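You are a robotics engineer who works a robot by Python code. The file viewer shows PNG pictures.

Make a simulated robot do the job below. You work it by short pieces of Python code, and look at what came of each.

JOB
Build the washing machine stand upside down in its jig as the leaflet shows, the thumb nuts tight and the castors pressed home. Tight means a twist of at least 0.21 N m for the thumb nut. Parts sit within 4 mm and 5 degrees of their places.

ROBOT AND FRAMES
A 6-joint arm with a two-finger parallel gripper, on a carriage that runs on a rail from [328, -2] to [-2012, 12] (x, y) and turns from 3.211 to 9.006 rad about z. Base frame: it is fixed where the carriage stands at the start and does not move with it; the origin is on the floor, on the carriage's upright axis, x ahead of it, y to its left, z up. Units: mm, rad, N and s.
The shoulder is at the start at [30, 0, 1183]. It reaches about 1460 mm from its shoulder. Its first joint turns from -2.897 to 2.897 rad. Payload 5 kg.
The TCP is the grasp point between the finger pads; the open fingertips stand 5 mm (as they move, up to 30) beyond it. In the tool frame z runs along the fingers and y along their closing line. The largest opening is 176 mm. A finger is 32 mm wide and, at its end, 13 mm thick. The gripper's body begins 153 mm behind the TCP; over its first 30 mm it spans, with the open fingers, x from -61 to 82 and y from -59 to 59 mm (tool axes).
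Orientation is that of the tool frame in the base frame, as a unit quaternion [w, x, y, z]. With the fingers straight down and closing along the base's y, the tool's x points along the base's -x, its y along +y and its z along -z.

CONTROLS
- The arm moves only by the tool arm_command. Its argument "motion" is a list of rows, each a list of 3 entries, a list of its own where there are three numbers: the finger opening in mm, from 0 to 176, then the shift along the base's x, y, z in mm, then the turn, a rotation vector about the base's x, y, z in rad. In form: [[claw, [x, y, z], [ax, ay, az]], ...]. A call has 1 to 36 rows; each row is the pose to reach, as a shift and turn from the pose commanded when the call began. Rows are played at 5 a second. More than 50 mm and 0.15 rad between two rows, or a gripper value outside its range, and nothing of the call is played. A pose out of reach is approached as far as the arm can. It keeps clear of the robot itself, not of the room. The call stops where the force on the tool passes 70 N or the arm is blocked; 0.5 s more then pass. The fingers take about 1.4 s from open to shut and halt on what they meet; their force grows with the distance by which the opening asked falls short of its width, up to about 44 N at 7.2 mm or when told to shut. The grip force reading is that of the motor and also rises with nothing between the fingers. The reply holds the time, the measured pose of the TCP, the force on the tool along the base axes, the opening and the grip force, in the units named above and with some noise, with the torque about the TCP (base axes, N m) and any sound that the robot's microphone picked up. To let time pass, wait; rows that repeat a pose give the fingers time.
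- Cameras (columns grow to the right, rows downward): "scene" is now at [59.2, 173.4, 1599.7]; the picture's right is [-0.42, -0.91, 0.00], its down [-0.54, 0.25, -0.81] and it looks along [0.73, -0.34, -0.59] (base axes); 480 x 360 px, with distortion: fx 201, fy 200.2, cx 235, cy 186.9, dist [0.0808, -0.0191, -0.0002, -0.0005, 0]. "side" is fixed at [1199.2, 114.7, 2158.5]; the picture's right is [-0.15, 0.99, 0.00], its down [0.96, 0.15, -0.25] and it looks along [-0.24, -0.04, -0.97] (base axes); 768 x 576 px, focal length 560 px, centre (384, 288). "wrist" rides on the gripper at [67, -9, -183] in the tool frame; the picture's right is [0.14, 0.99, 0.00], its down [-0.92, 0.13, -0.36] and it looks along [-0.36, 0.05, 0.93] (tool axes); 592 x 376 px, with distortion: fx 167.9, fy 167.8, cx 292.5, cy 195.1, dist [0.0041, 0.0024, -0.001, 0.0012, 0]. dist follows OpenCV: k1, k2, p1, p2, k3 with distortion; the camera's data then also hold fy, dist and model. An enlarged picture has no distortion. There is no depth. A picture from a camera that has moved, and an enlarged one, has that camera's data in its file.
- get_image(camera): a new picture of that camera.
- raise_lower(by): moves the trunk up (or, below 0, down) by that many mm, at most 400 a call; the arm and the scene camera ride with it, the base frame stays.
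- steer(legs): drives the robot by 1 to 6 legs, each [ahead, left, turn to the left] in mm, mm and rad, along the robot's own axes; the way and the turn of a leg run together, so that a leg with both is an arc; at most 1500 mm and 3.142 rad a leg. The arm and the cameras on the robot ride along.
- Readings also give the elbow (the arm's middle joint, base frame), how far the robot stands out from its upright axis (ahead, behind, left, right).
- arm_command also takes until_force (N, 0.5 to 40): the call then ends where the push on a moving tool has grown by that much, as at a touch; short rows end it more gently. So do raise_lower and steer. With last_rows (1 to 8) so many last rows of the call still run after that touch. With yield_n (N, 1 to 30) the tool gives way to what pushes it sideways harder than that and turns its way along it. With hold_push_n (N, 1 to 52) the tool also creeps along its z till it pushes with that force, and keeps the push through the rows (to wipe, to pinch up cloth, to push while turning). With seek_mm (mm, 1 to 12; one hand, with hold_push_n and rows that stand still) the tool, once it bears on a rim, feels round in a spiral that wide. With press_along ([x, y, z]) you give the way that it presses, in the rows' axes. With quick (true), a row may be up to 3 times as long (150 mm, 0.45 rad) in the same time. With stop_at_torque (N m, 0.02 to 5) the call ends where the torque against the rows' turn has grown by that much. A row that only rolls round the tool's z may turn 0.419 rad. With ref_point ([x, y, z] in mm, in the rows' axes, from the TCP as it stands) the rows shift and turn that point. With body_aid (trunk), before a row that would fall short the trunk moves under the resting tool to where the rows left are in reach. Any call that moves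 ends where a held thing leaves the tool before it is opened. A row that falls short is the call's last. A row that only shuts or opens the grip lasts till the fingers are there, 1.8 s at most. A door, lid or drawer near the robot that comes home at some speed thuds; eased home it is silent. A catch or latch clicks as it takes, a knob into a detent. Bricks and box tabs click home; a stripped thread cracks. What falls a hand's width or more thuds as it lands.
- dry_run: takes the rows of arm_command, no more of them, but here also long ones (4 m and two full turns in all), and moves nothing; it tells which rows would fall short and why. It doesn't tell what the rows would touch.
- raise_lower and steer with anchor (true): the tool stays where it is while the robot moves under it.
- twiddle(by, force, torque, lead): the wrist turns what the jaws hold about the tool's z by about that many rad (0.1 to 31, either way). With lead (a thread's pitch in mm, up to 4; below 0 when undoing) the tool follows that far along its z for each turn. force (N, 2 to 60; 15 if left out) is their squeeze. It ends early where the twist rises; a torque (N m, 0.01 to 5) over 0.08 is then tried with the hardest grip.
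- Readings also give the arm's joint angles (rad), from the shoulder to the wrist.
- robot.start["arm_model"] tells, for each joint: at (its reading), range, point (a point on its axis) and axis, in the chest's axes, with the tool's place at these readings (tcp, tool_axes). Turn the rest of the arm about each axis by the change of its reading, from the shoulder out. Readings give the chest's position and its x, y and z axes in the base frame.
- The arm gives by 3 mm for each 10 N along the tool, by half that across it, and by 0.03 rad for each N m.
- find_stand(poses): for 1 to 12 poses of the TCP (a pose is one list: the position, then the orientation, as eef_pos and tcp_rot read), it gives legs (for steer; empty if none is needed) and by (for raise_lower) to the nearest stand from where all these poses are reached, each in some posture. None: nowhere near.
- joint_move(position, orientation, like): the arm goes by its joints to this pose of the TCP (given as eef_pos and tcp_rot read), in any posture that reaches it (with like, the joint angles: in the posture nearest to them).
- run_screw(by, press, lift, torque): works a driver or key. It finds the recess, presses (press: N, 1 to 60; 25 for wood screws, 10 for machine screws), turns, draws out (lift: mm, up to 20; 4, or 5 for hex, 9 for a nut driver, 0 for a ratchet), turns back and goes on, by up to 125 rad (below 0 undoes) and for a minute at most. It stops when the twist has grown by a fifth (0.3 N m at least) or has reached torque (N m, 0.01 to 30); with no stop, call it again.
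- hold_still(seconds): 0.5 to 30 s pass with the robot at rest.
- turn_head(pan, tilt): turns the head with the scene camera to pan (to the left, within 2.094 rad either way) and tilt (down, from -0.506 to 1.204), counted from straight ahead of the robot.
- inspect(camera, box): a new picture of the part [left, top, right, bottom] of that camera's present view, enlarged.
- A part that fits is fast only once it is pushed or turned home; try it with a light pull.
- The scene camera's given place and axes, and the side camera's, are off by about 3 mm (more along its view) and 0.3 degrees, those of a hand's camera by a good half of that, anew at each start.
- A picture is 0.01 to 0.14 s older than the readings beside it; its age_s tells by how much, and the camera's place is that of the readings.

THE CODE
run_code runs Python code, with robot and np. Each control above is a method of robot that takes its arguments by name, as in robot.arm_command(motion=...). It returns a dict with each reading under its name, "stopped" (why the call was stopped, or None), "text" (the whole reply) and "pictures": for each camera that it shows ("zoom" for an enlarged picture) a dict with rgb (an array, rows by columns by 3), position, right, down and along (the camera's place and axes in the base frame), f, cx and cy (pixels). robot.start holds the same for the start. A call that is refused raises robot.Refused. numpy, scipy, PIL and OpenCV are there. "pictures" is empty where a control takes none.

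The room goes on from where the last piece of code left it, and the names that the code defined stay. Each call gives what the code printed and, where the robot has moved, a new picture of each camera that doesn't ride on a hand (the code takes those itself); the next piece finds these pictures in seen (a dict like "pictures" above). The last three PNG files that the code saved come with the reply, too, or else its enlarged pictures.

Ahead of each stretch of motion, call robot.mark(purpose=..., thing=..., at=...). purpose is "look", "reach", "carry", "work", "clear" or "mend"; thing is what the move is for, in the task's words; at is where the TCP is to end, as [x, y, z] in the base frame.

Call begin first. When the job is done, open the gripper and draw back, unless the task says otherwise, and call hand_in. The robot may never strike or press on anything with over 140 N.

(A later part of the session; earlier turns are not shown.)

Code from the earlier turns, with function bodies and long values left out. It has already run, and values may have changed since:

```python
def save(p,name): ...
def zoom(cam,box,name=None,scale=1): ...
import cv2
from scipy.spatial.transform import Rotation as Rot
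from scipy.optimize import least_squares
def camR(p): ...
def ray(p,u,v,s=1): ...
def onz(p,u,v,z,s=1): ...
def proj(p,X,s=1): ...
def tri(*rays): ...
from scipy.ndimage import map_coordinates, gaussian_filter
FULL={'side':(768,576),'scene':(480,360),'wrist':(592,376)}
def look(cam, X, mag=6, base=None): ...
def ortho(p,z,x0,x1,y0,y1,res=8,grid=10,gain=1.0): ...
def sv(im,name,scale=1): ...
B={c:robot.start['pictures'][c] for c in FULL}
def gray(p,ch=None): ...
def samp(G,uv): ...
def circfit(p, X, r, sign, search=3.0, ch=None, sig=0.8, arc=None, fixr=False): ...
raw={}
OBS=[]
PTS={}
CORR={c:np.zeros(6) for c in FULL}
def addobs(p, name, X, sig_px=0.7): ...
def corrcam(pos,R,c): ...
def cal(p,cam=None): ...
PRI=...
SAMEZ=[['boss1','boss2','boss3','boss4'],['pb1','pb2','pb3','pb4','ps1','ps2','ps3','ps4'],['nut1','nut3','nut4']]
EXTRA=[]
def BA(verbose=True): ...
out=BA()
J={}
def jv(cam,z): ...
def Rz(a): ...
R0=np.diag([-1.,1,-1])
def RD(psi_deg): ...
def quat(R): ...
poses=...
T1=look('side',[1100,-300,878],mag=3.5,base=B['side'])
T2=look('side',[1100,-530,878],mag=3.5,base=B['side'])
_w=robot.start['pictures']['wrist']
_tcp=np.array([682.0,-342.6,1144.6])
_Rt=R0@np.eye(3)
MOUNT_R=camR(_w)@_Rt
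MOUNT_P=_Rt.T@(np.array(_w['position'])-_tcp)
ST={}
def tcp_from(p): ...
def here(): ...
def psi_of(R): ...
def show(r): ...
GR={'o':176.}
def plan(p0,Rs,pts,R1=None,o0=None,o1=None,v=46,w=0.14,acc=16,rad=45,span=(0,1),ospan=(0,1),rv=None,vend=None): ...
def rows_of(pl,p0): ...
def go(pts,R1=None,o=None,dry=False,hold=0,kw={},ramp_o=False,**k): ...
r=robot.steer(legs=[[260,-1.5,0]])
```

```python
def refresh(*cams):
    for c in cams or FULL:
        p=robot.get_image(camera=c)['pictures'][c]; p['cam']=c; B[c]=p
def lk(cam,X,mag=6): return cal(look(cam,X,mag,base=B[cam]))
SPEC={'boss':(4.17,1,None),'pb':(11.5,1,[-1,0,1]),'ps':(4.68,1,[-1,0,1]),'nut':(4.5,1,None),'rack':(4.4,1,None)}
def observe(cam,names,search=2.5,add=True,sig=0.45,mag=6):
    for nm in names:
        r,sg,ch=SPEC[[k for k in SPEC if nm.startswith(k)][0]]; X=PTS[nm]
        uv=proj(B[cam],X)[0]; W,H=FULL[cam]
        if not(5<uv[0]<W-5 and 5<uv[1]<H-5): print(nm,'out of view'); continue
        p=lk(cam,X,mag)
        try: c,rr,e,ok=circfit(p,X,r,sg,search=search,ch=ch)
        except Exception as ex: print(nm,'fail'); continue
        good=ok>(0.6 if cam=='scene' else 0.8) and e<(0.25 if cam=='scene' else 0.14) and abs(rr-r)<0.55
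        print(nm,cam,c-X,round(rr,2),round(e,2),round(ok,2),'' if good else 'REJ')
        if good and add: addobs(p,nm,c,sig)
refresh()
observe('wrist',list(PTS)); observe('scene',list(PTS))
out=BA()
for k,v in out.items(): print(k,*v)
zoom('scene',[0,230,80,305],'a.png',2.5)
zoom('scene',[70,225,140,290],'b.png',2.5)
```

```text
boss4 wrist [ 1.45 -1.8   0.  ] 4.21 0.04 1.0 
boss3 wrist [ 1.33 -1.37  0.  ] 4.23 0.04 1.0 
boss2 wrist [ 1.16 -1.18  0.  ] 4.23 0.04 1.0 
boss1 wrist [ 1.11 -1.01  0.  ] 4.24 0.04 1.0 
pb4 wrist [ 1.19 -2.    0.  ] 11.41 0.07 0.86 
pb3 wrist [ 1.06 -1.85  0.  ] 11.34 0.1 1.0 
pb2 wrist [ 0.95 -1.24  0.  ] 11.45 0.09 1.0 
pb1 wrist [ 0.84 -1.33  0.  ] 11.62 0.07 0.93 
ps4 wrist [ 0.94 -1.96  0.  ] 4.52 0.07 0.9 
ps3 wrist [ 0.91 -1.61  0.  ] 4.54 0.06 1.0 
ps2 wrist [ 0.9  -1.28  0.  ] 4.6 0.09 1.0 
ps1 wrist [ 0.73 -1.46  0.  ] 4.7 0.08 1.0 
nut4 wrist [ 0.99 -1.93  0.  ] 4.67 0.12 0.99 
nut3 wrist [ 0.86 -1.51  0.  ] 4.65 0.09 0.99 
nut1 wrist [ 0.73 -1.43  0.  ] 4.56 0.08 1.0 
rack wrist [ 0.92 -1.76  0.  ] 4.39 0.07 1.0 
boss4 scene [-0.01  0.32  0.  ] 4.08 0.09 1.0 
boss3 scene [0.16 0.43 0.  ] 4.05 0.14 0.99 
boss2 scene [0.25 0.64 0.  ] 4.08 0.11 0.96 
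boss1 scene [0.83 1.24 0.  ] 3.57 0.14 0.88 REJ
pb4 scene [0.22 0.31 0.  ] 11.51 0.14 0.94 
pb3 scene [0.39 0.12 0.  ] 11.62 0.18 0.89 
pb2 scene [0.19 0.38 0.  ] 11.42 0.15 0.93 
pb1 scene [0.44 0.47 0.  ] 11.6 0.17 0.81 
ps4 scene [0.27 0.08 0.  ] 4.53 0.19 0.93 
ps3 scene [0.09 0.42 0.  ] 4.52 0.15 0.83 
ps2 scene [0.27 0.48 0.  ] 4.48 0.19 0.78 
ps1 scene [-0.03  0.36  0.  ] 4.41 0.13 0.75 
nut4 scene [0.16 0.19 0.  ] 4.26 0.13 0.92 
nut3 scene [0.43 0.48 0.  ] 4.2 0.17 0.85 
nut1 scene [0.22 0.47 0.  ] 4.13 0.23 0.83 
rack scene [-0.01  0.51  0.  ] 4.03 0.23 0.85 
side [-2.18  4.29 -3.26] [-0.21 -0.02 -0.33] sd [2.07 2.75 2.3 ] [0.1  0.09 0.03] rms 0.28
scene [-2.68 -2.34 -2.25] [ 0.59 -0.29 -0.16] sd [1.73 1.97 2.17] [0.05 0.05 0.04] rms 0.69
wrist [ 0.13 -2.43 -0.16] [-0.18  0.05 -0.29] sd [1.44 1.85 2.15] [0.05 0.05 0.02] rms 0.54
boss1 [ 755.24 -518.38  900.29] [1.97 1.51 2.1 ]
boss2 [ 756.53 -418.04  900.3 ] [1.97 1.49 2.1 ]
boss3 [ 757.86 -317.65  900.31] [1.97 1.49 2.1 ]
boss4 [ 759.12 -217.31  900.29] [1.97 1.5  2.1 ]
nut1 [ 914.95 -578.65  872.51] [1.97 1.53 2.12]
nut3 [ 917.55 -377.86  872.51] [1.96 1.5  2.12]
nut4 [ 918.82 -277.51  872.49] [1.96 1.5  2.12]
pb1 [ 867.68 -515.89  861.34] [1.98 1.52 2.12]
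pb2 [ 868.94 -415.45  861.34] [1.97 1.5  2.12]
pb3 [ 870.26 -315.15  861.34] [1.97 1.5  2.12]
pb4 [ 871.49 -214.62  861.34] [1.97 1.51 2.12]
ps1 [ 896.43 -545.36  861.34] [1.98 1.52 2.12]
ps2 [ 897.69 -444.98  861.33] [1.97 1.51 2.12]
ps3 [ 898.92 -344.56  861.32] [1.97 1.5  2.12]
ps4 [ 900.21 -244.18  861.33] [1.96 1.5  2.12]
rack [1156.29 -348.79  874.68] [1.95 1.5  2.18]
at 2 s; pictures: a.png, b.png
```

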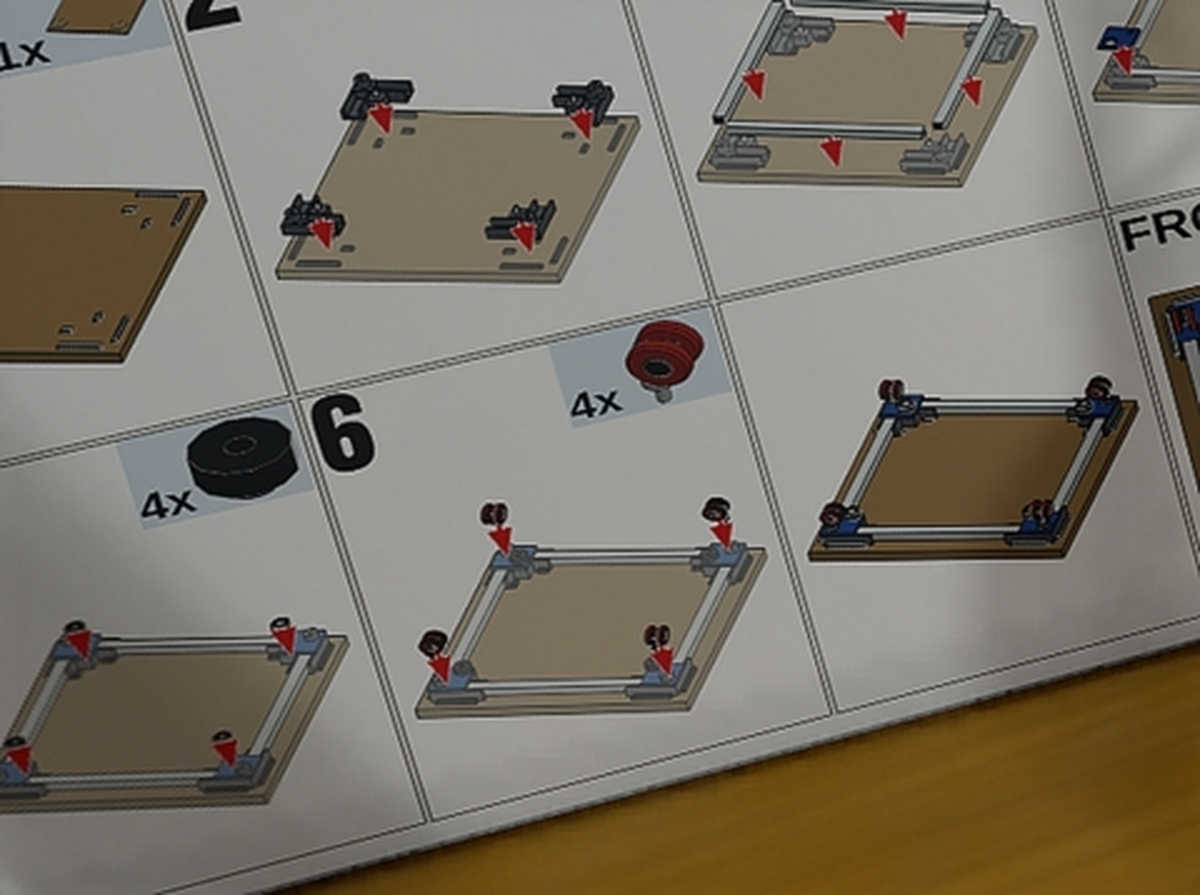

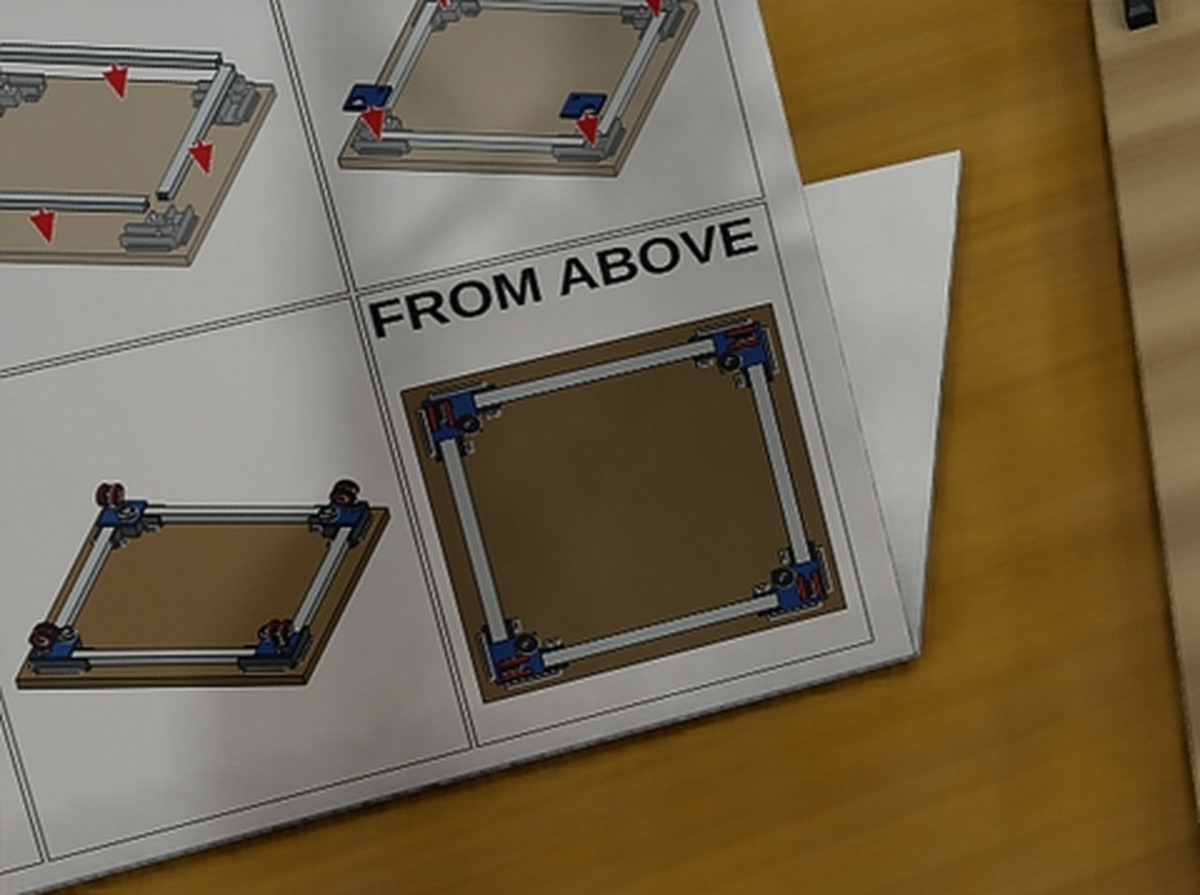

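```python
for i in range(4):
    r=robot.get_image(camera='wrist'); p=r['pictures']['wrist']; print(p['position'],np.round(p['right'],4).tolist(),r.get('eef_pos'))
for o in OBS:
    o['st']=0 if (o['cam']=='scene' and o['pos'][0]<100) or (o['cam']=='wrist' and o['pos'][0]<630) else 1
    o['grp']=(o['cam'],)+tuple(np.round(o['pos'],0))
def addobs(p,name,X,sig_px=0.7):
    uv=proj(p,X)[0]; p0=p.get('raw',p); pos=np.array(p0['position'],float)
    OBS.append(dict(cam=p['cam'],pos=pos,R=camR(p0),name=name,n=np.array([(uv[0]-p['cx'])/p['f'],(uv[1]-p['cy'])/p['f']]),sig=sig_px/p['f'],st=1,grp=(p['cam'],)+tuple(np.round(pos,0))))
    PTS.setdefault(name,np.array(X,float))
from scipy.sparse import lil_matrix
GSIG=np.array([.15,.15,.15,.0003,.0003,.0003])
def BA(verbose=True):
    names=sorted({o['name'] for o in OBS}); ix={n:i for i,n in enumerate(names)}; cams=list(FULL)
    grps=sorted({o['grp'] for o in OBS if o['cam']=='wrist'}); gi=np.array([grps.index(o['grp'])+1 if o['cam']=='wrist' else 0 for o in OBS]); ng=len(grps)
    pos=np.array([o['pos'] for o in OBS]); R=np.array([o['R'] for o in OBS]); n=np.array([o['n'] for o in OBS]); sg=np.array([o['sig'] for o in OBS])
    ci=np.array([cams.index(o['cam']) for o in OBS]); pi=np.array([ix[o['name']] for o in OBS]); s0=np.array([o['st']==0 for o in OBS])
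    k0=22+6*ng
    def res(x):
        C=x[:18].reshape(3,6); s=x[18:22]; G=np.vstack([np.zeros(6),x[22:k0].reshape(-1,6)]); P=x[k0:].reshape(-1,3)
        Q=P[pi].copy(); Q[s0]=Q[s0]@Rz(s[3]).T+s[:3]
        CC=C[ci]+G[gi]
        c=np.einsum('nij,nj->ni',R,Q-pos)-CC[:,:3]
        c=Rot.from_rotvec(CC[:,3:]).apply(c)
        r=[((c[:,:2]/c[:,2:]-n)/sg[:,None]).ravel()]
        r+=[C[i]/PRI[cams[i]] for i in range(3)]; r.append(s/np.array([3,3,1,.004])); r.append((G[1:]/GSIG).ravel())
        for g in SAMEZ:
            z=np.array([P[ix[k],2] for k in g if k in ix])
            if len(z): r.append((z-z.mean())/0.1)
        r.append(((P-P0)/100).ravel())
        for e in EXTRA: r.append(np.atleast_1d(e({k:P[ix[k]] for k in names},dict(zip(cams,C)))))
        return np.concatenate(r)
    P0=np.array([PTS[k] for k in names])
    x0=np.concatenate([np.concatenate([CORR[c] for c in cams]),np.zeros(4+6*ng),P0.ravel()])
    f=least_squares(res,x0,loss='soft_l1',f_scale=2,x_scale='jac')
    for i,c in enumerate(cams): CORR[c]=f.x[6*i:6*i+6]
    for k in names: PTS[k]=f.x[k0+3*ix[k]:k0+3+3*ix[k]]
    cov=np.linalg.pinv(f.jac.T@f.jac,rcond=1e-14); sd=np.sqrt(np.diag(cov))
    r=f.fun[:2*len(OBS)].reshape(-1,2)
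    if verbose:
        for i,c in enumerate(cams): print(c,CORR[c][:3],np.degrees(CORR[c][3:]),'sd',sd[6*i:6*i+3],np.degrees(sd[6*i+3:6*i+6]),'rms',np.sqrt((r[ci==i]**2).mean()).round(2))
        print('stand0',f.x[18:21],np.degrees(f.x[21]).round(3)); Gs=f.x[22:k0].reshape(-1,6)/GSIG; print('group rms',np.sqrt((Gs**2).mean()).round(2),'max',np.abs(Gs).max().round(2))
        for o,e in zip(OBS,r):
            if np.abs(e).max()>3: print(' out',o['cam'],o['name'],e)
    return {k:(PTS[k],sd[k0+3*ix[k]:k0+3+3*ix[k]]) for k in names}
out=BA()
for k,v in out.items(): print(k,*v)
```

```text
[ 873.1 -354.6 1326.7] [-0.1352, 0.9908, -0.0021] None
[ 873.1 -354.6 1326.7] [-0.1352, 0.9908, -0.0021] None
[ 873.1 -354.6 1326.7] [-0.1352, 0.9908, -0.0021] None
[ 873.1 -354.6 1326.7] [-0.1352, 0.9908, -0.0021] None
side [-0.61  1.06 -1.93] [-0.05  0.08 -0.03] sd [2.24 2.43 3.66] [0.12 0.09 0.11] rms 0.22
scene [0.31 0.06 0.88] [ 0.33 -0.06 -0.05] sd [1.96 2.1  2.98] [0.1  0.1  0.09] rms 0.41
wrist [ 0.33 -0.41 -0.34] [ 0.01 -0.01  0.05] sd [1.54 1.51 2.14] [0.11 0.08 0.11] rms 0.39
stand0 [-0.96  0.27  1.01] 0.034
group rms 0.85 max 1.7
boss1 [ 759.74 -518.12  901.84] [2.01 1.95 2.85]
boss2 [ 760.46 -418.01  901.86] [1.96 1.72 2.85]
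boss3 [ 761.22 -317.87  901.87] [1.93 1.56 2.85]
boss4 [ 761.91 -217.8   901.85] [1.92 1.49 2.85]
nut1 [ 919.47 -577.34  874.74] [2.08 2.14 2.95]
nut3 [ 920.92 -377.05  874.75] [1.98 1.68 2.94]
nut4 [ 921.62 -276.98  874.72] [1.96 1.56 2.94]
pb1 [ 872.   -514.98  863.48] [2.03 1.97 2.97]
pb2 [ 872.69 -414.8   863.48] [1.98 1.74 2.97]
pb3 [ 873.43 -314.77  863.49] [1.95 1.59 2.97]
pb4 [ 874.08 -214.53  863.48] [1.95 1.52 2.97]
ps1 [ 900.84 -544.26  863.49] [2.06 2.05 2.97]
ps2 [ 901.53 -444.13  863.49] [2.01 1.81 2.97]
ps3 [ 902.19 -343.95  863.48] [1.97 1.63 2.97]
ps4 [ 902.91 -243.85  863.49] [1.96 1.54 2.97]
rack [1158.81 -346.67  877.87] [2.29 1.78 3.02]
at 2 s; pictures: none, as the robot has not moved
```

```python
robot.mark(purpose='reach',thing='corner piece',at=[762,-218,912])
r=go([[761.9,-217.8,1040],[761.9,-217.8,975]],RD(-0.4),o=44)
print(r['joint angles'],r['chest position'])
refresh()
sv(B['wrist']['rgb'],'a.png',2)
p=lk('wrist',[775,-225,900],3); sv(p['rgb'],'b.png',2)
p=lk('scene',[762,-218,950],6); sv(p['rgb'],'c.png',2.5); FS=p
```

```text
t 4.6 pos [761.2, -217.1, 976.2] psi -0.2 z [-0.004, 0.002, -1.0] F [0.2, -0.3, 0.5] T [0.03, 0.0, -0.02] open 44.3 grip 0.1 stopped None
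   | joints allow a turn about the tool's z of: [3.316, -2.618]
   at [ 763.48 -217.43  976.05] err [1.58 0.37 1.05] rot err deg [0.24 0.17 0.31]
[0.429, 0.468, 0.0, 2.358, 0.007, 0.321, -0.433] [259.3, -1.5, 1183.4]
at 5 s; pictures: scene, side, a.png, b.png, c.png
```

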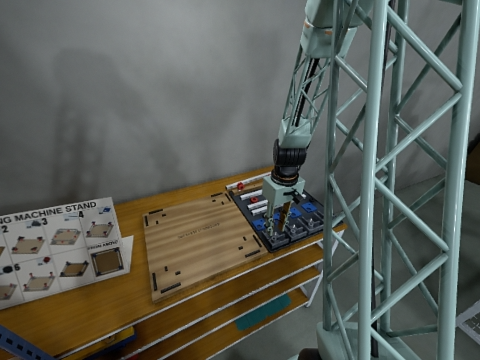

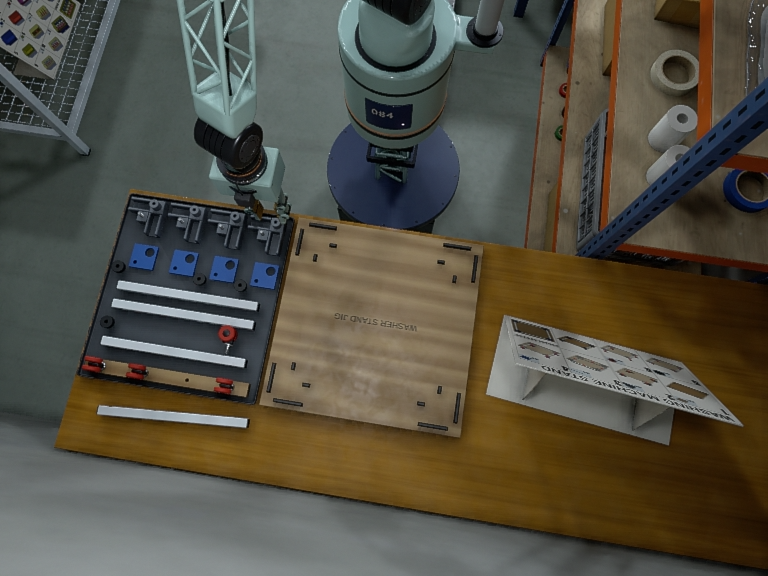

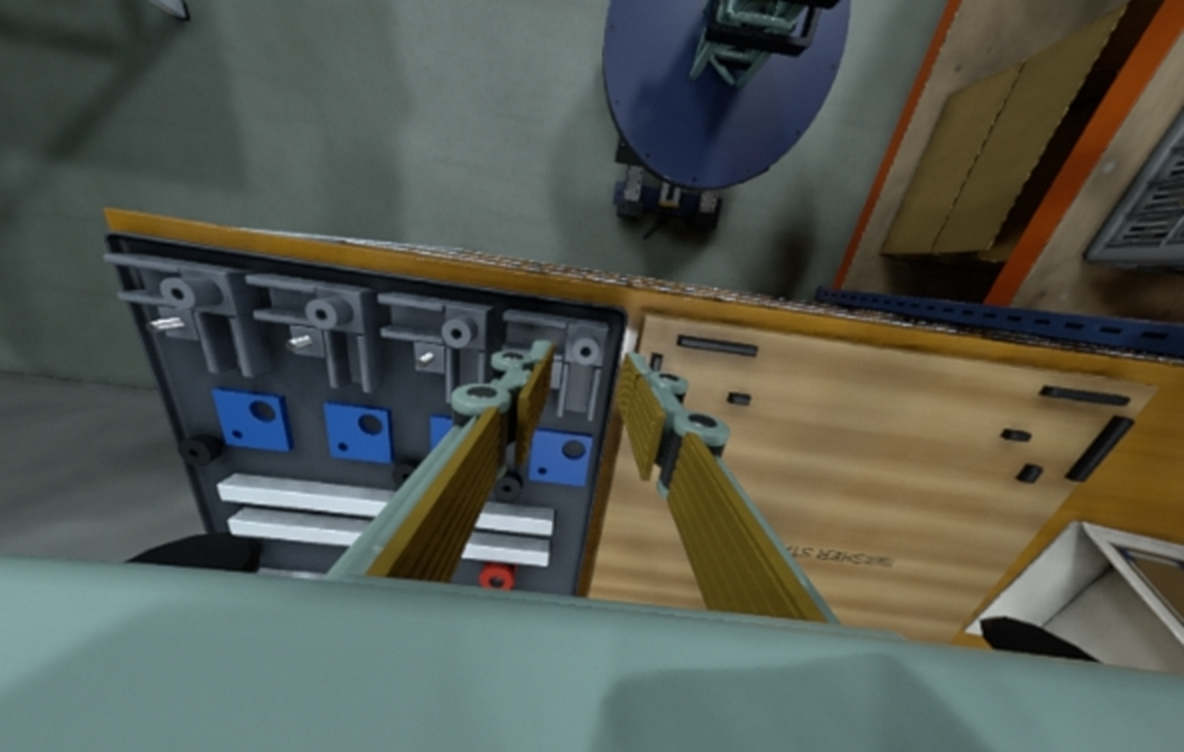

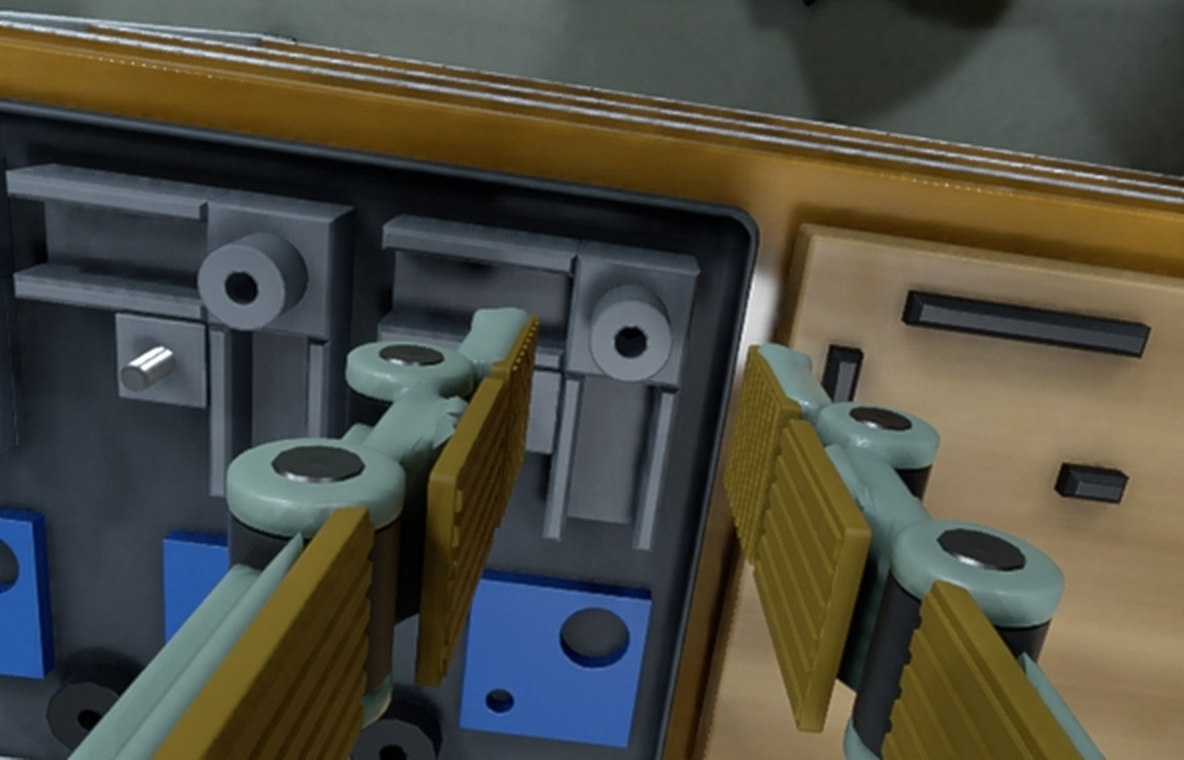

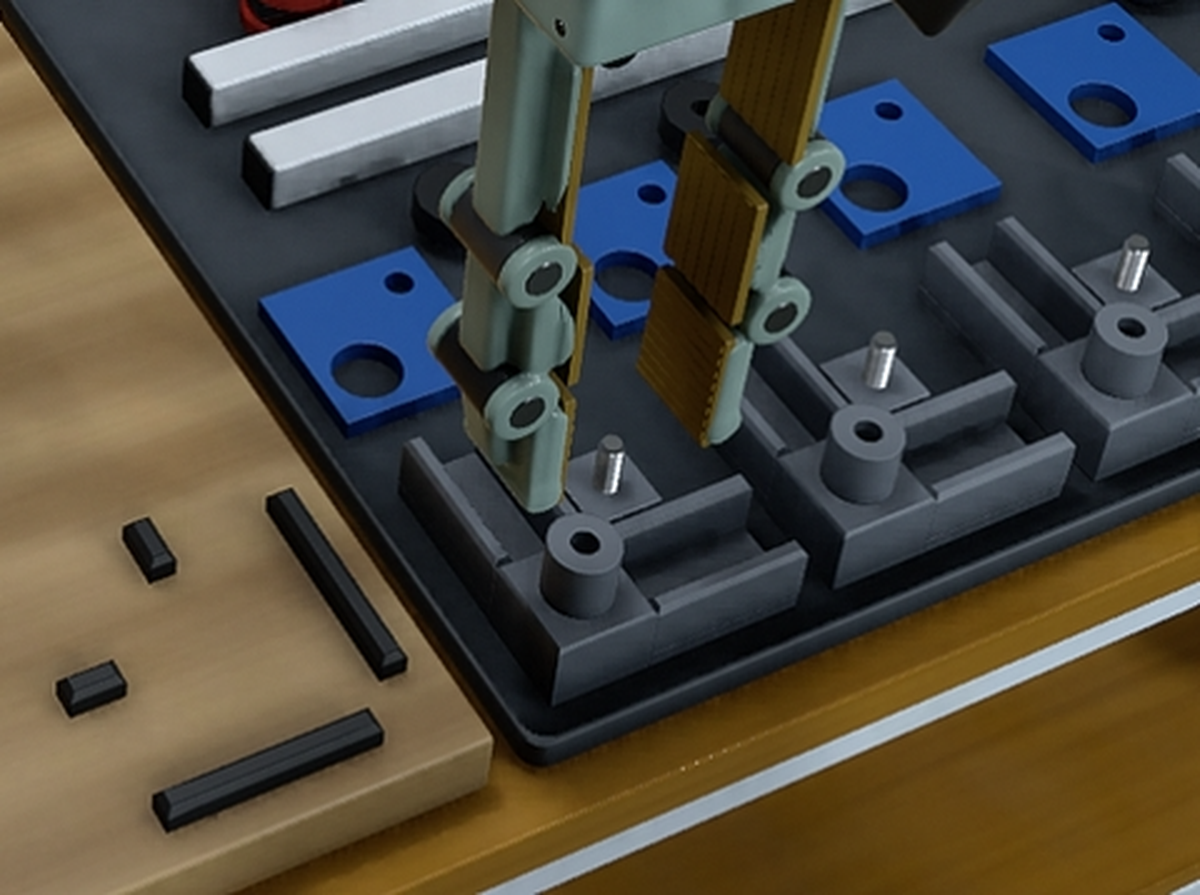

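```python
print(tcp_from(B['wrist'])[0],here()[0], np.degrees(Rot.from_matrix(ST['R']@RD(-0.4).T).as_rotvec()))
pw=p_w=lk('wrist',[775,-225,900],3)
for nm,a,b in [('right pad near corner',(541,318),(706,446)),('left pad near corner',(750,347),(566,503))]:
    X,e=tri(ray(pw,*a,2),ray(FS,*b,2.5)); print(nm,X,e,'tool',ST['R'].T@(X-ST['p']))
observe('wrist',['boss1','boss2','boss3','boss4','pb1','pb2','pb4','ps1','ps2','ps4','nut1'])
out=BA()
for k in ['boss1','boss4','pb4','rack']: print(k,*out[k])
FS2=lk('side',[762,-218,950],6); sv(FS2['rgb'],'a.png',1.5)
FW=lk('wrist',[762,-218,950],6); sv(FW['rgb'],'b.png',2)
```

```text
[ 763.48 -217.43  976.05] [ 763.48 -217.43  976.05] [0.24 0.17 0.31]
right pad near corner [ 746.05 -238.89  950.46] [1.7, 1.7] tool [ 17.32 -21.59  25.54]
left pad near corner [ 746.62 -193.81  948.94] [1.6, 1.6] tool [16.82 23.48 27.26]
boss1 wrist [1.22 0.02 0.  ] 4.22 0.04 1.0 
boss2 wrist [1.07 0.23 0.  ] 4.23 0.03 1.0 
boss3 wrist [0.87 0.68 0.  ] 4.25 0.04 1.0 
boss4 wrist [0.68 1.31 0.  ] 4.28 0.03 1.0 
pb1 wrist [1.69 0.4  0.  ] 11.82 0.08 1.0 
pb2 wrist [1.65 0.52 0.  ] 11.84 0.08 1.0 
pb4 wrist [1.27 1.54 0.  ] 11.67 0.05 0.99 
ps1 wrist [1.83 0.27 0.  ] 4.92 0.06 1.0 
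ps2 wrist [1.75 0.57 0.  ] 4.87 0.07 1.0 
ps4 wrist [1.51 1.53 0.  ] 4.77 0.08 1.0 
nut1 wrist [1.61 0.1  0.  ] 4.15 0.17 0.99 REJ
side [-3.21  1.8  -0.53] [-0.12 -0.02 -0.22] sd [2.14 2.39 2.38] [0.1  0.09 0.08] rms 0.27
scene [-1.89 -1.13  2.24] [ 0.37 -0.24 -0.18] sd [1.76 1.91 2.19] [0.08 0.08 0.06] rms 0.37
wrist [ 0.57 -1.18 -1.33] [-0.07  0.02 -0.2 ] sd [1.47 1.58 2.14] [0.07 0.06 0.07] rms 0.47
stand0 [-1.1  -0.2   0.46] -0.025
group rms 1.33 max 4.82
boss1 [ 757.62 -516.24  903.92] [1.89 1.55 2.15]
boss4 [ 760.76 -216.77  903.94] [1.77 1.49 2.15]
pb4 [ 872.67 -213.86  865.58] [1.79 1.52 2.18]
rack [1156.14 -346.77  879.46] [1.86 1.65 2.26]
at 5 s; pictures: a.png, b.png
```

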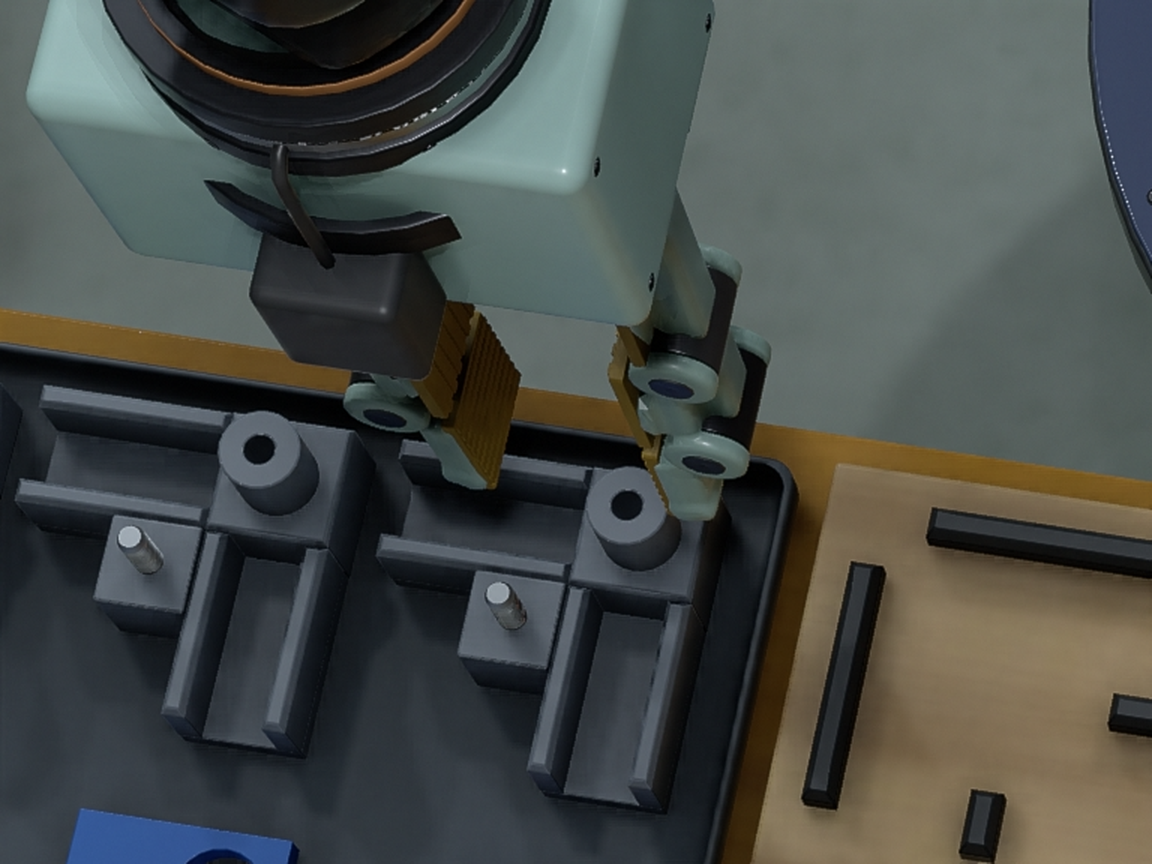

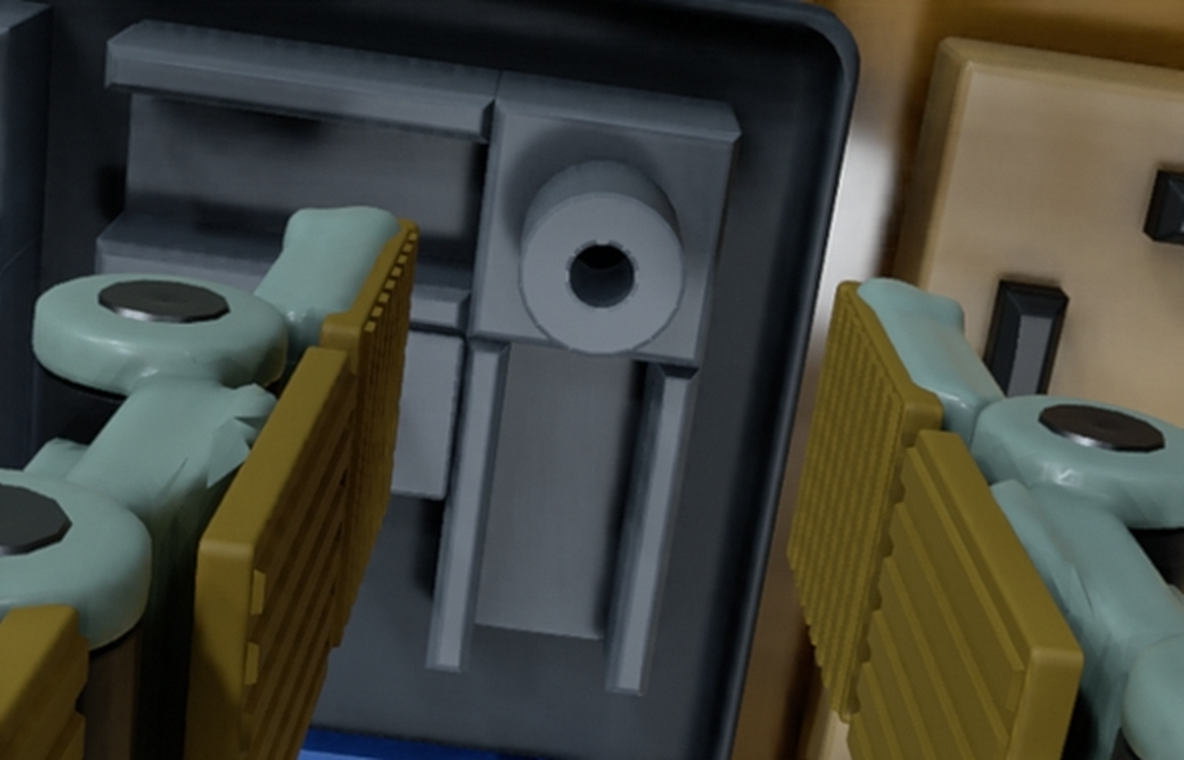

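```python
print(B['scene']['position'],np.round(B['scene']['right'],4).tolist(),[o['pos'] for o in OBS if o['cam']=='scene'][-1])
GSIG=np.array([.7,.7,.7,.0012,.0012,.0012])
EXTRA.append(lambda P,C:[(np.linalg.norm(P['boss4']-P['boss1'])-300)/0.15,(np.linalg.norm(P['pb4']-P['pb1'])-300)/0.15])
out=BA()
for k in ['boss1','boss4','pb4','ps4','nut4','rack']: print(k,*out[k])
def resect(obs,p,prior=(1.0,.002)):
    # obs: list of (picture, point on ray, map point); returns camera pos, R of the hand camera in the map
    c=cal(p); pos0,Rc0=np.array(c['position']),camR(c)
    n=[];P=[];f=[]
    for q,Xo,Xm in obs:
        uv=proj(q,Xo)[0]; n.append([(uv[0]-q['cx'])/q['f'],(uv[1]-q['cy'])/q['f']]);P.append(Xm)
    n=np.array(n);P=np.array(P)
    def res(x):
        pos,R=corrcam(pos0,Rc0,x); cc=(P-pos)@R.T
        return np.r_[((cc[:,:2]/cc[:,2:]-n)/0.0005).ravel(),x[:3]/prior[0],x[3:]/prior[1]]
    f=least_squares(res,np.zeros(6),loss='soft_l1',f_scale=2,x_scale=[1,1,1,.003,.003,.003])
    return corrcam(pos0,Rc0,f.x),f
obs=[]
for nm in ['boss1','boss2','boss3','boss4','pb1','pb2','pb4','ps1','ps2','ps4']:
    r_,sg,ch=SPEC[[k for k in SPEC if nm.startswith(k)][0]]; q=lk('wrist',PTS[nm]); c,rr,e,ok=circfit(q,PTS[nm],r_,sg,search=3,ch=ch); obs.append((q,c,PTS[nm]))
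(cp,cR),f=resect(obs,B['wrist']); print(f.x[:3],np.degrees(f.x[3:]),f.fun)
def setcam(p,pos,R):
    q=dict(p); q.update(position=pos,right=R[0],down=R[1],along=R[2],raw=p.get('raw',p)); return q
FW=setcam(FW,cp,cR); FS2=cal(FS2); pw=setcam(pw,cp,cR); FS=cal(FS)
for nm,rs in [('R near',[ray(FW,418,228,2),ray(FS,706,446,2.5),ray(FS2,521,373,1.5)]),('R near ws',[ray(FW,418,228,2),ray(FS2,521,373,1.5)]),('R far',[ray(FS,638,366,2.5),ray(FS2,497,487,1.5)]),('L far',[ray(FW,789,555,2),ray(FS2,668,513,1.5)])]:
    X,e=tri(*rs); print(nm,X,e,'tool',ST['R'].T@(X-ST['p']), 'cam',cR@(X-cp))
b=PTS['boss4']
im1=ortho(cal(look('side',PTS['boss3'],base=B['side'])),b[2]-21,735,840,-395,-290,gain=1.8); sv(im1,'a.png')
sv(ortho(setcam(lk('wrist',PTS['boss3']+[25,-25,-20],4),cp,cR),b[2]-21,735,840,-395,-290,gain=1.8),'b.png')
sv(ortho(setcam(lk('wrist',[785,-115,876],4),cp,cR),b[2]-27,725,850,-180,-55,res=7,gain=1.5),'c.png')
```

```text
[ 318.4  172.3 1599.7] [-0.4204, -0.9073, 0.0] [ 317.9  172.3 1599.7]
side [-0.47  0.22 -1.16] [-0.04  0.1  -0.03] sd [2.04 2.32 2.31] [0.11 0.09 0.11] rms 0.21
scene [-0.23  0.23  2.36] [ 0.28 -0.12 -0.07] sd [1.83 1.92 2.15] [0.1  0.1  0.09] rms 0.32
wrist [ 0.16 -0.23 -0.58] [-0.03  0.03  0.  ] sd [1.42 1.49 2.1 ] [0.11 0.08 0.1 ] rms 0.31
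stand0 [-0.49 -0.08  0.39] -0.009
group rms 0.62 max 1.64
boss1 [ 759.6  -517.49  903.25] [1.95 1.5  2.03]
boss4 [ 761.74 -217.51  903.28] [1.83 1.49 2.03]
pb4 [ 873.75 -214.3   865.  ] [1.86 1.53 2.05]
ps4 [ 902.53 -243.56  865.01] [1.87 1.53 2.05]
nut4 [ 921.21 -276.67  876.23] [1.87 1.54 2.05]
rack [1158.01 -346.29  879.32] [1.91 1.69 2.16]
[-0.24 -0.53  0.43] [-0.01  0.07 -0.04] [-0.34 -0.06  0.39 -0.17  0.11 -0.03 -0.15  0.01  0.5  -0.06  0.4  -0.03 -0.09  0.05 -0.13  0.12 -0.4   0.26 -0.36 -0.1  -0.24 -0.53  0.43 -0.13
  0.59 -0.39]
R near [ 746.52 -239.66  949.95] [0.9, 1.2, 0.4] tool [ 16.85 -22.37  26.05] cam [-19.43 -30.17 212.47]
R near ws [ 747.05 -239.05  950.93] [0.1, 0.1] tool [ 16.32 -21.76  25.07] cam [-18.9  -29.26 211.78]
R far [ 778.04 -239.5   950.13] [0.6, 0.6] tool [-14.67 -22.15  25.78] cam [-23.52  -0.93 223.51]
L far [ 778.66 -194.24  950.2 ] [0.0, 0.0] tool [-15.22  23.1   25.9 ] cam [ 21.24   5.31 225.99]
at 5 s; pictures: a.png, b.png, c.png
```

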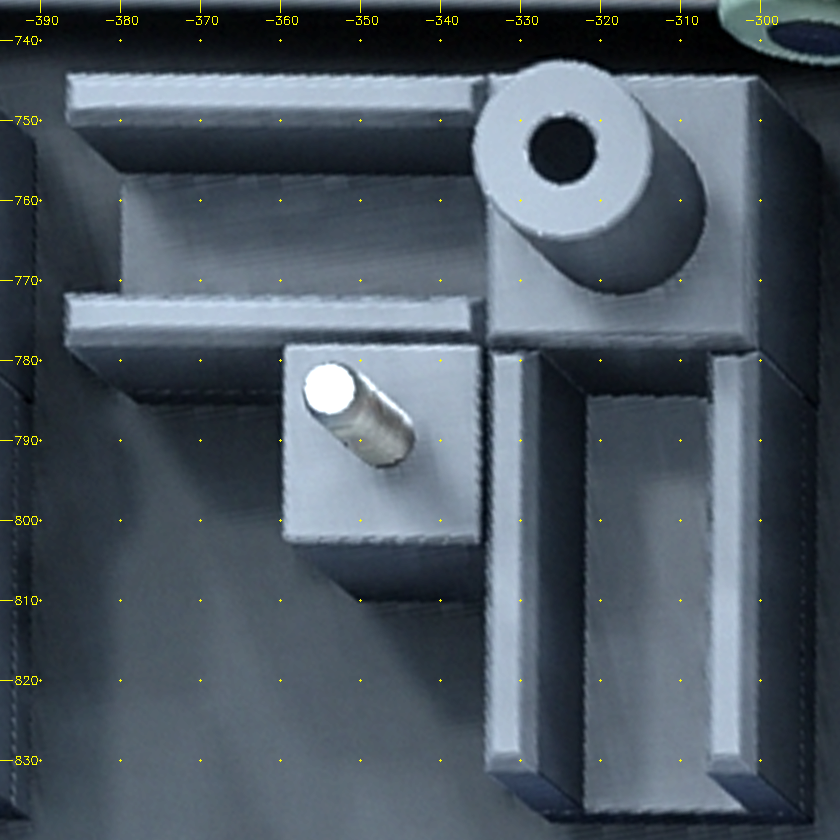

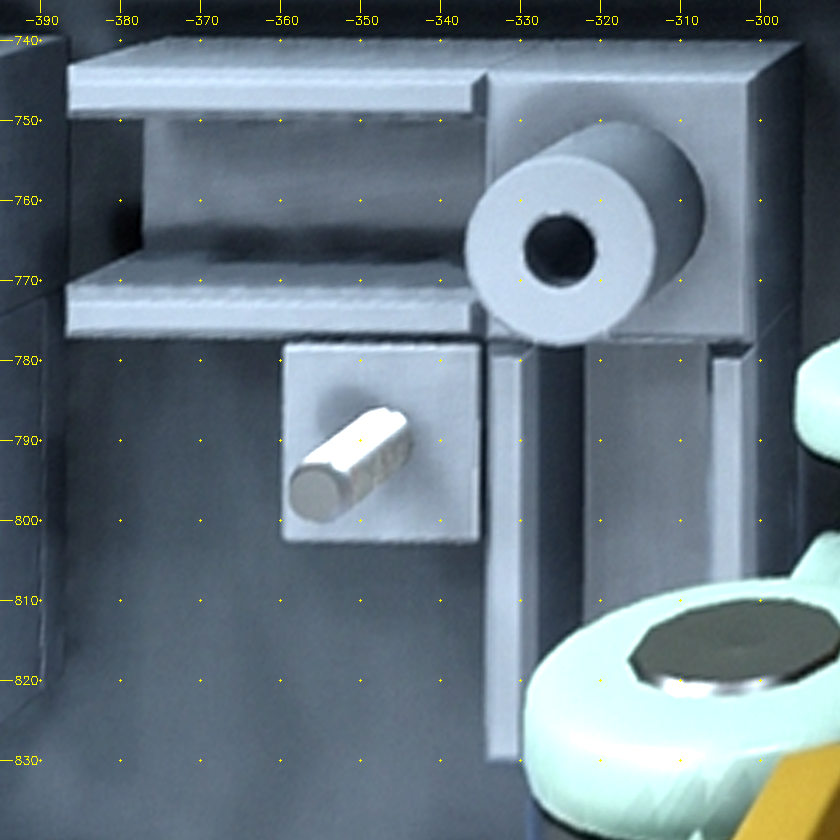

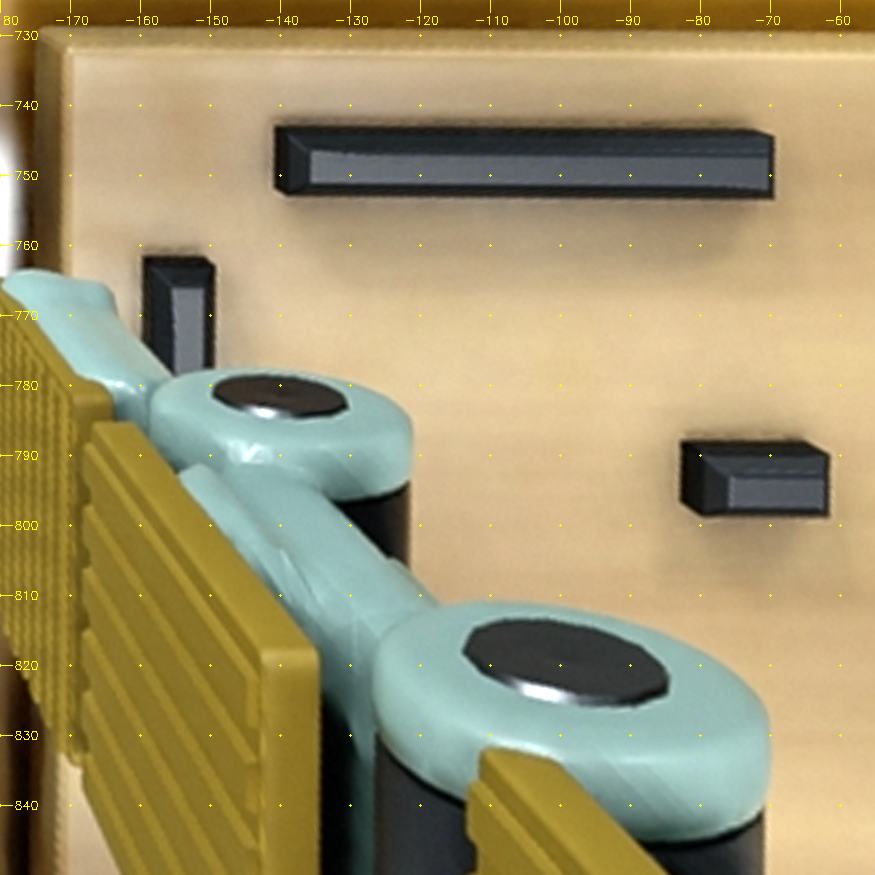

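```python
def seg(a,b,n,sign,step=2.0,ch=0):
    a,b=np.array(a,float),np.array(b,float); k=max(2,int(np.linalg.norm(b-a)/step)); t=(np.arange(k)+.5)/k
    d=(b-a)/np.linalg.norm(b-a)
    return np.hstack([a+t[:,None]*(b-a),np.tile(n,(k,1)),np.tile(d,(k,1)),np.full((k,1),sign)])
def segn(a,b,n,sign,k):
    a,b=np.array(a,float),np.array(b,float); t=(np.arange(k)+.5)/k; d=(b-a)/np.linalg.norm(b-a)
    return np.hstack([a+t[:,None]*(b-a),np.tile(n,(k,1)),np.tile(d,(k,1)),np.full((k,1),sign)])
def ring(c,r,sign,k=40):
    th=np.arange(k)*2*np.pi/k; n=np.stack([np.cos(th),np.sin(th),0*th],1); t=np.stack([-np.sin(th),np.cos(th),0*th],1)
    return np.hstack([np.array(c)+r*n,n,t,np.full((k,1),sign)])
def xf(E,R,t):
    E=E.copy(); E[:,:3]=E[:,:3]@R.T+t; E[:,3:6]=E[:,3:6]@R.T; E[:,6:9]=E[:,6:9]@R.T; return E
def efit(pics,model,x0,wins=(2.0,1.0,0.6),ch=None,prior=None,thr=2.0,draw=None,mask=None):
    x=np.array(x0,float); x0=x.copy(); Gs=[gaussian_filter(gray(p,ch),0.7) for p in pics]
    for w in wins:
        M=[]; E=model(x)
        for p,G in zip(pics,Gs):
            s=np.arange(-w,w+1e-6,0.05); P=E[:,None,:3]+E[:,None,3:6]*s[None,:,None]
            f=lambda Q: samp(G,proj(p,Q.reshape(-1,3))).reshape(Q.shape[:-1])
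            d=f(P+E[:,None,3:6]*.25)-f(P-E[:,None,3:6]*.25); sg=E[:,9:10]; d=np.where(sg==0,np.abs(d),d*sg)
            k=d.argmax(1); uv=proj(p,P[np.arange(len(E)),k]); H,W=G.shape
            ok=(k>0)&(k<len(s)-1)&(d.max(1)>thr)&(uv[:,0]>3)&(uv[:,0]<W-4)&(uv[:,1]>3)&(uv[:,1]<H-4)
            if mask is not None: ok&=mask(p,uv,E)
            t=proj(p,E[:,:3]+E[:,6:9])-proj(p,E[:,:3]); t/=np.linalg.norm(t,axis=1)[:,None]; m=np.stack([-t[:,1],t[:,0]],1)
            sc=np.linalg.norm(E[:,:3]-p['position'],axis=1)/p['f']
            M.append((ok,uv,m,sc))
        def res(q):
            E=model(q); r=[(((proj(p,E[:,:3])-uv)*m).sum(1)*sc)[ok] for p,(ok,uv,m,sc) in zip(pics,M)]
            if prior is not None: r.append((q-x0)/np.array(prior)*0.15)
            return np.concatenate(r)
        f=least_squares(res,x,loss='cauchy',f_scale=max(0.12,w/5)); x=f.x
    info=dict(n=[int(m[0].sum()) for m in M],med=round(float(np.median(np.abs(f.fun))),3))
    if draw:
        ims=[]
        for p,(ok,uv,m,sc) in zip(pics,M):
            im=cv2.resize(np.clip(p['rgb']*1.4,0,255).astype(np.uint8),None,fx=2,fy=2,interpolation=cv2.INTER_CUBIC)
            for (u,v),o in zip(proj(p,model(x)[:,:3],2),ok): cv2.circle(im,(int(round(u)),int(round(v))),1,(0,255,0) if o else (255,0,0),-1)
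            ims.append(im)
        for im,nm in zip(ims,draw):
            if nm: sv(im,nm)
    return x,info
def jigmodel(q):
    cx,cy,yaw,z,a,b,hw,u0,u1,v0,v1=q; E=[]
    for k in range(4):
        for s in (1,-1):
            e=[]
            for c,l0,l1,n in ((a,u0,u1,14),(b,v0,v1,5)):
                e+=[segn([c+hw,s*(l0+1),z],[c+hw,s*(l1-1),z],[1,0,0],-1,n),segn([c-hw,s*(l0+1),z],[c-hw,s*(l1-1),z],[-1,0,0],-1,n),
                    segn([c-1,s*l0,z],[c+1,s*l0,z],[0,-s,0],-1,2),segn([c-1,s*l1,z],[c+1,s*l1,z],[0,s,0],-1,2)]
            E.append(xf(np.vstack(e),Rz(k*np.pi/2+np.radians(yaw)),[cx,cy,0]))
    return np.vstack(E)
JS=[cal(look('side',X,base=B['side'])) for X in ([790,-115,880],[790,225,880],[1130,-115,880],[1130,225,880])]
JW=setcam(lk('wrist',[785,-115,876],4),cp,cR)
x,info=efit(JS,jigmodel,[960.7,55.3,-0.4,882,212.7,167.5,2.2,132,195,123,137],wins=(1.6,1.0,0.7),prior=[5,5,1,.05,3,3,1,3,3,3,3],draw=['a.png']); print(x,info)
x,info=efit(JS+[JW],jigmodel,x,wins=(1.2,0.8,0.6),prior=[5,5,1,3,3,3,1,3,3,3,3],draw=[None,None,None,'b.png','c.png']); print(x,info); JIG=x
```

```text
[959.91  54.91  -0.4  882.   212.79 168.45   2.06 132.9  196.2  121.97 137.99] {'n': [90, 90, 89, 88], 'med': 0.091}
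[959.8   54.88  -0.4  881.44 212.89 168.52   2.07 132.97 196.29 121.92 138.04] {'n': [89, 90, 87, 87, 34], 'med': 0.096}
at 5 s; pictures: a.png, b.png, c.png
```

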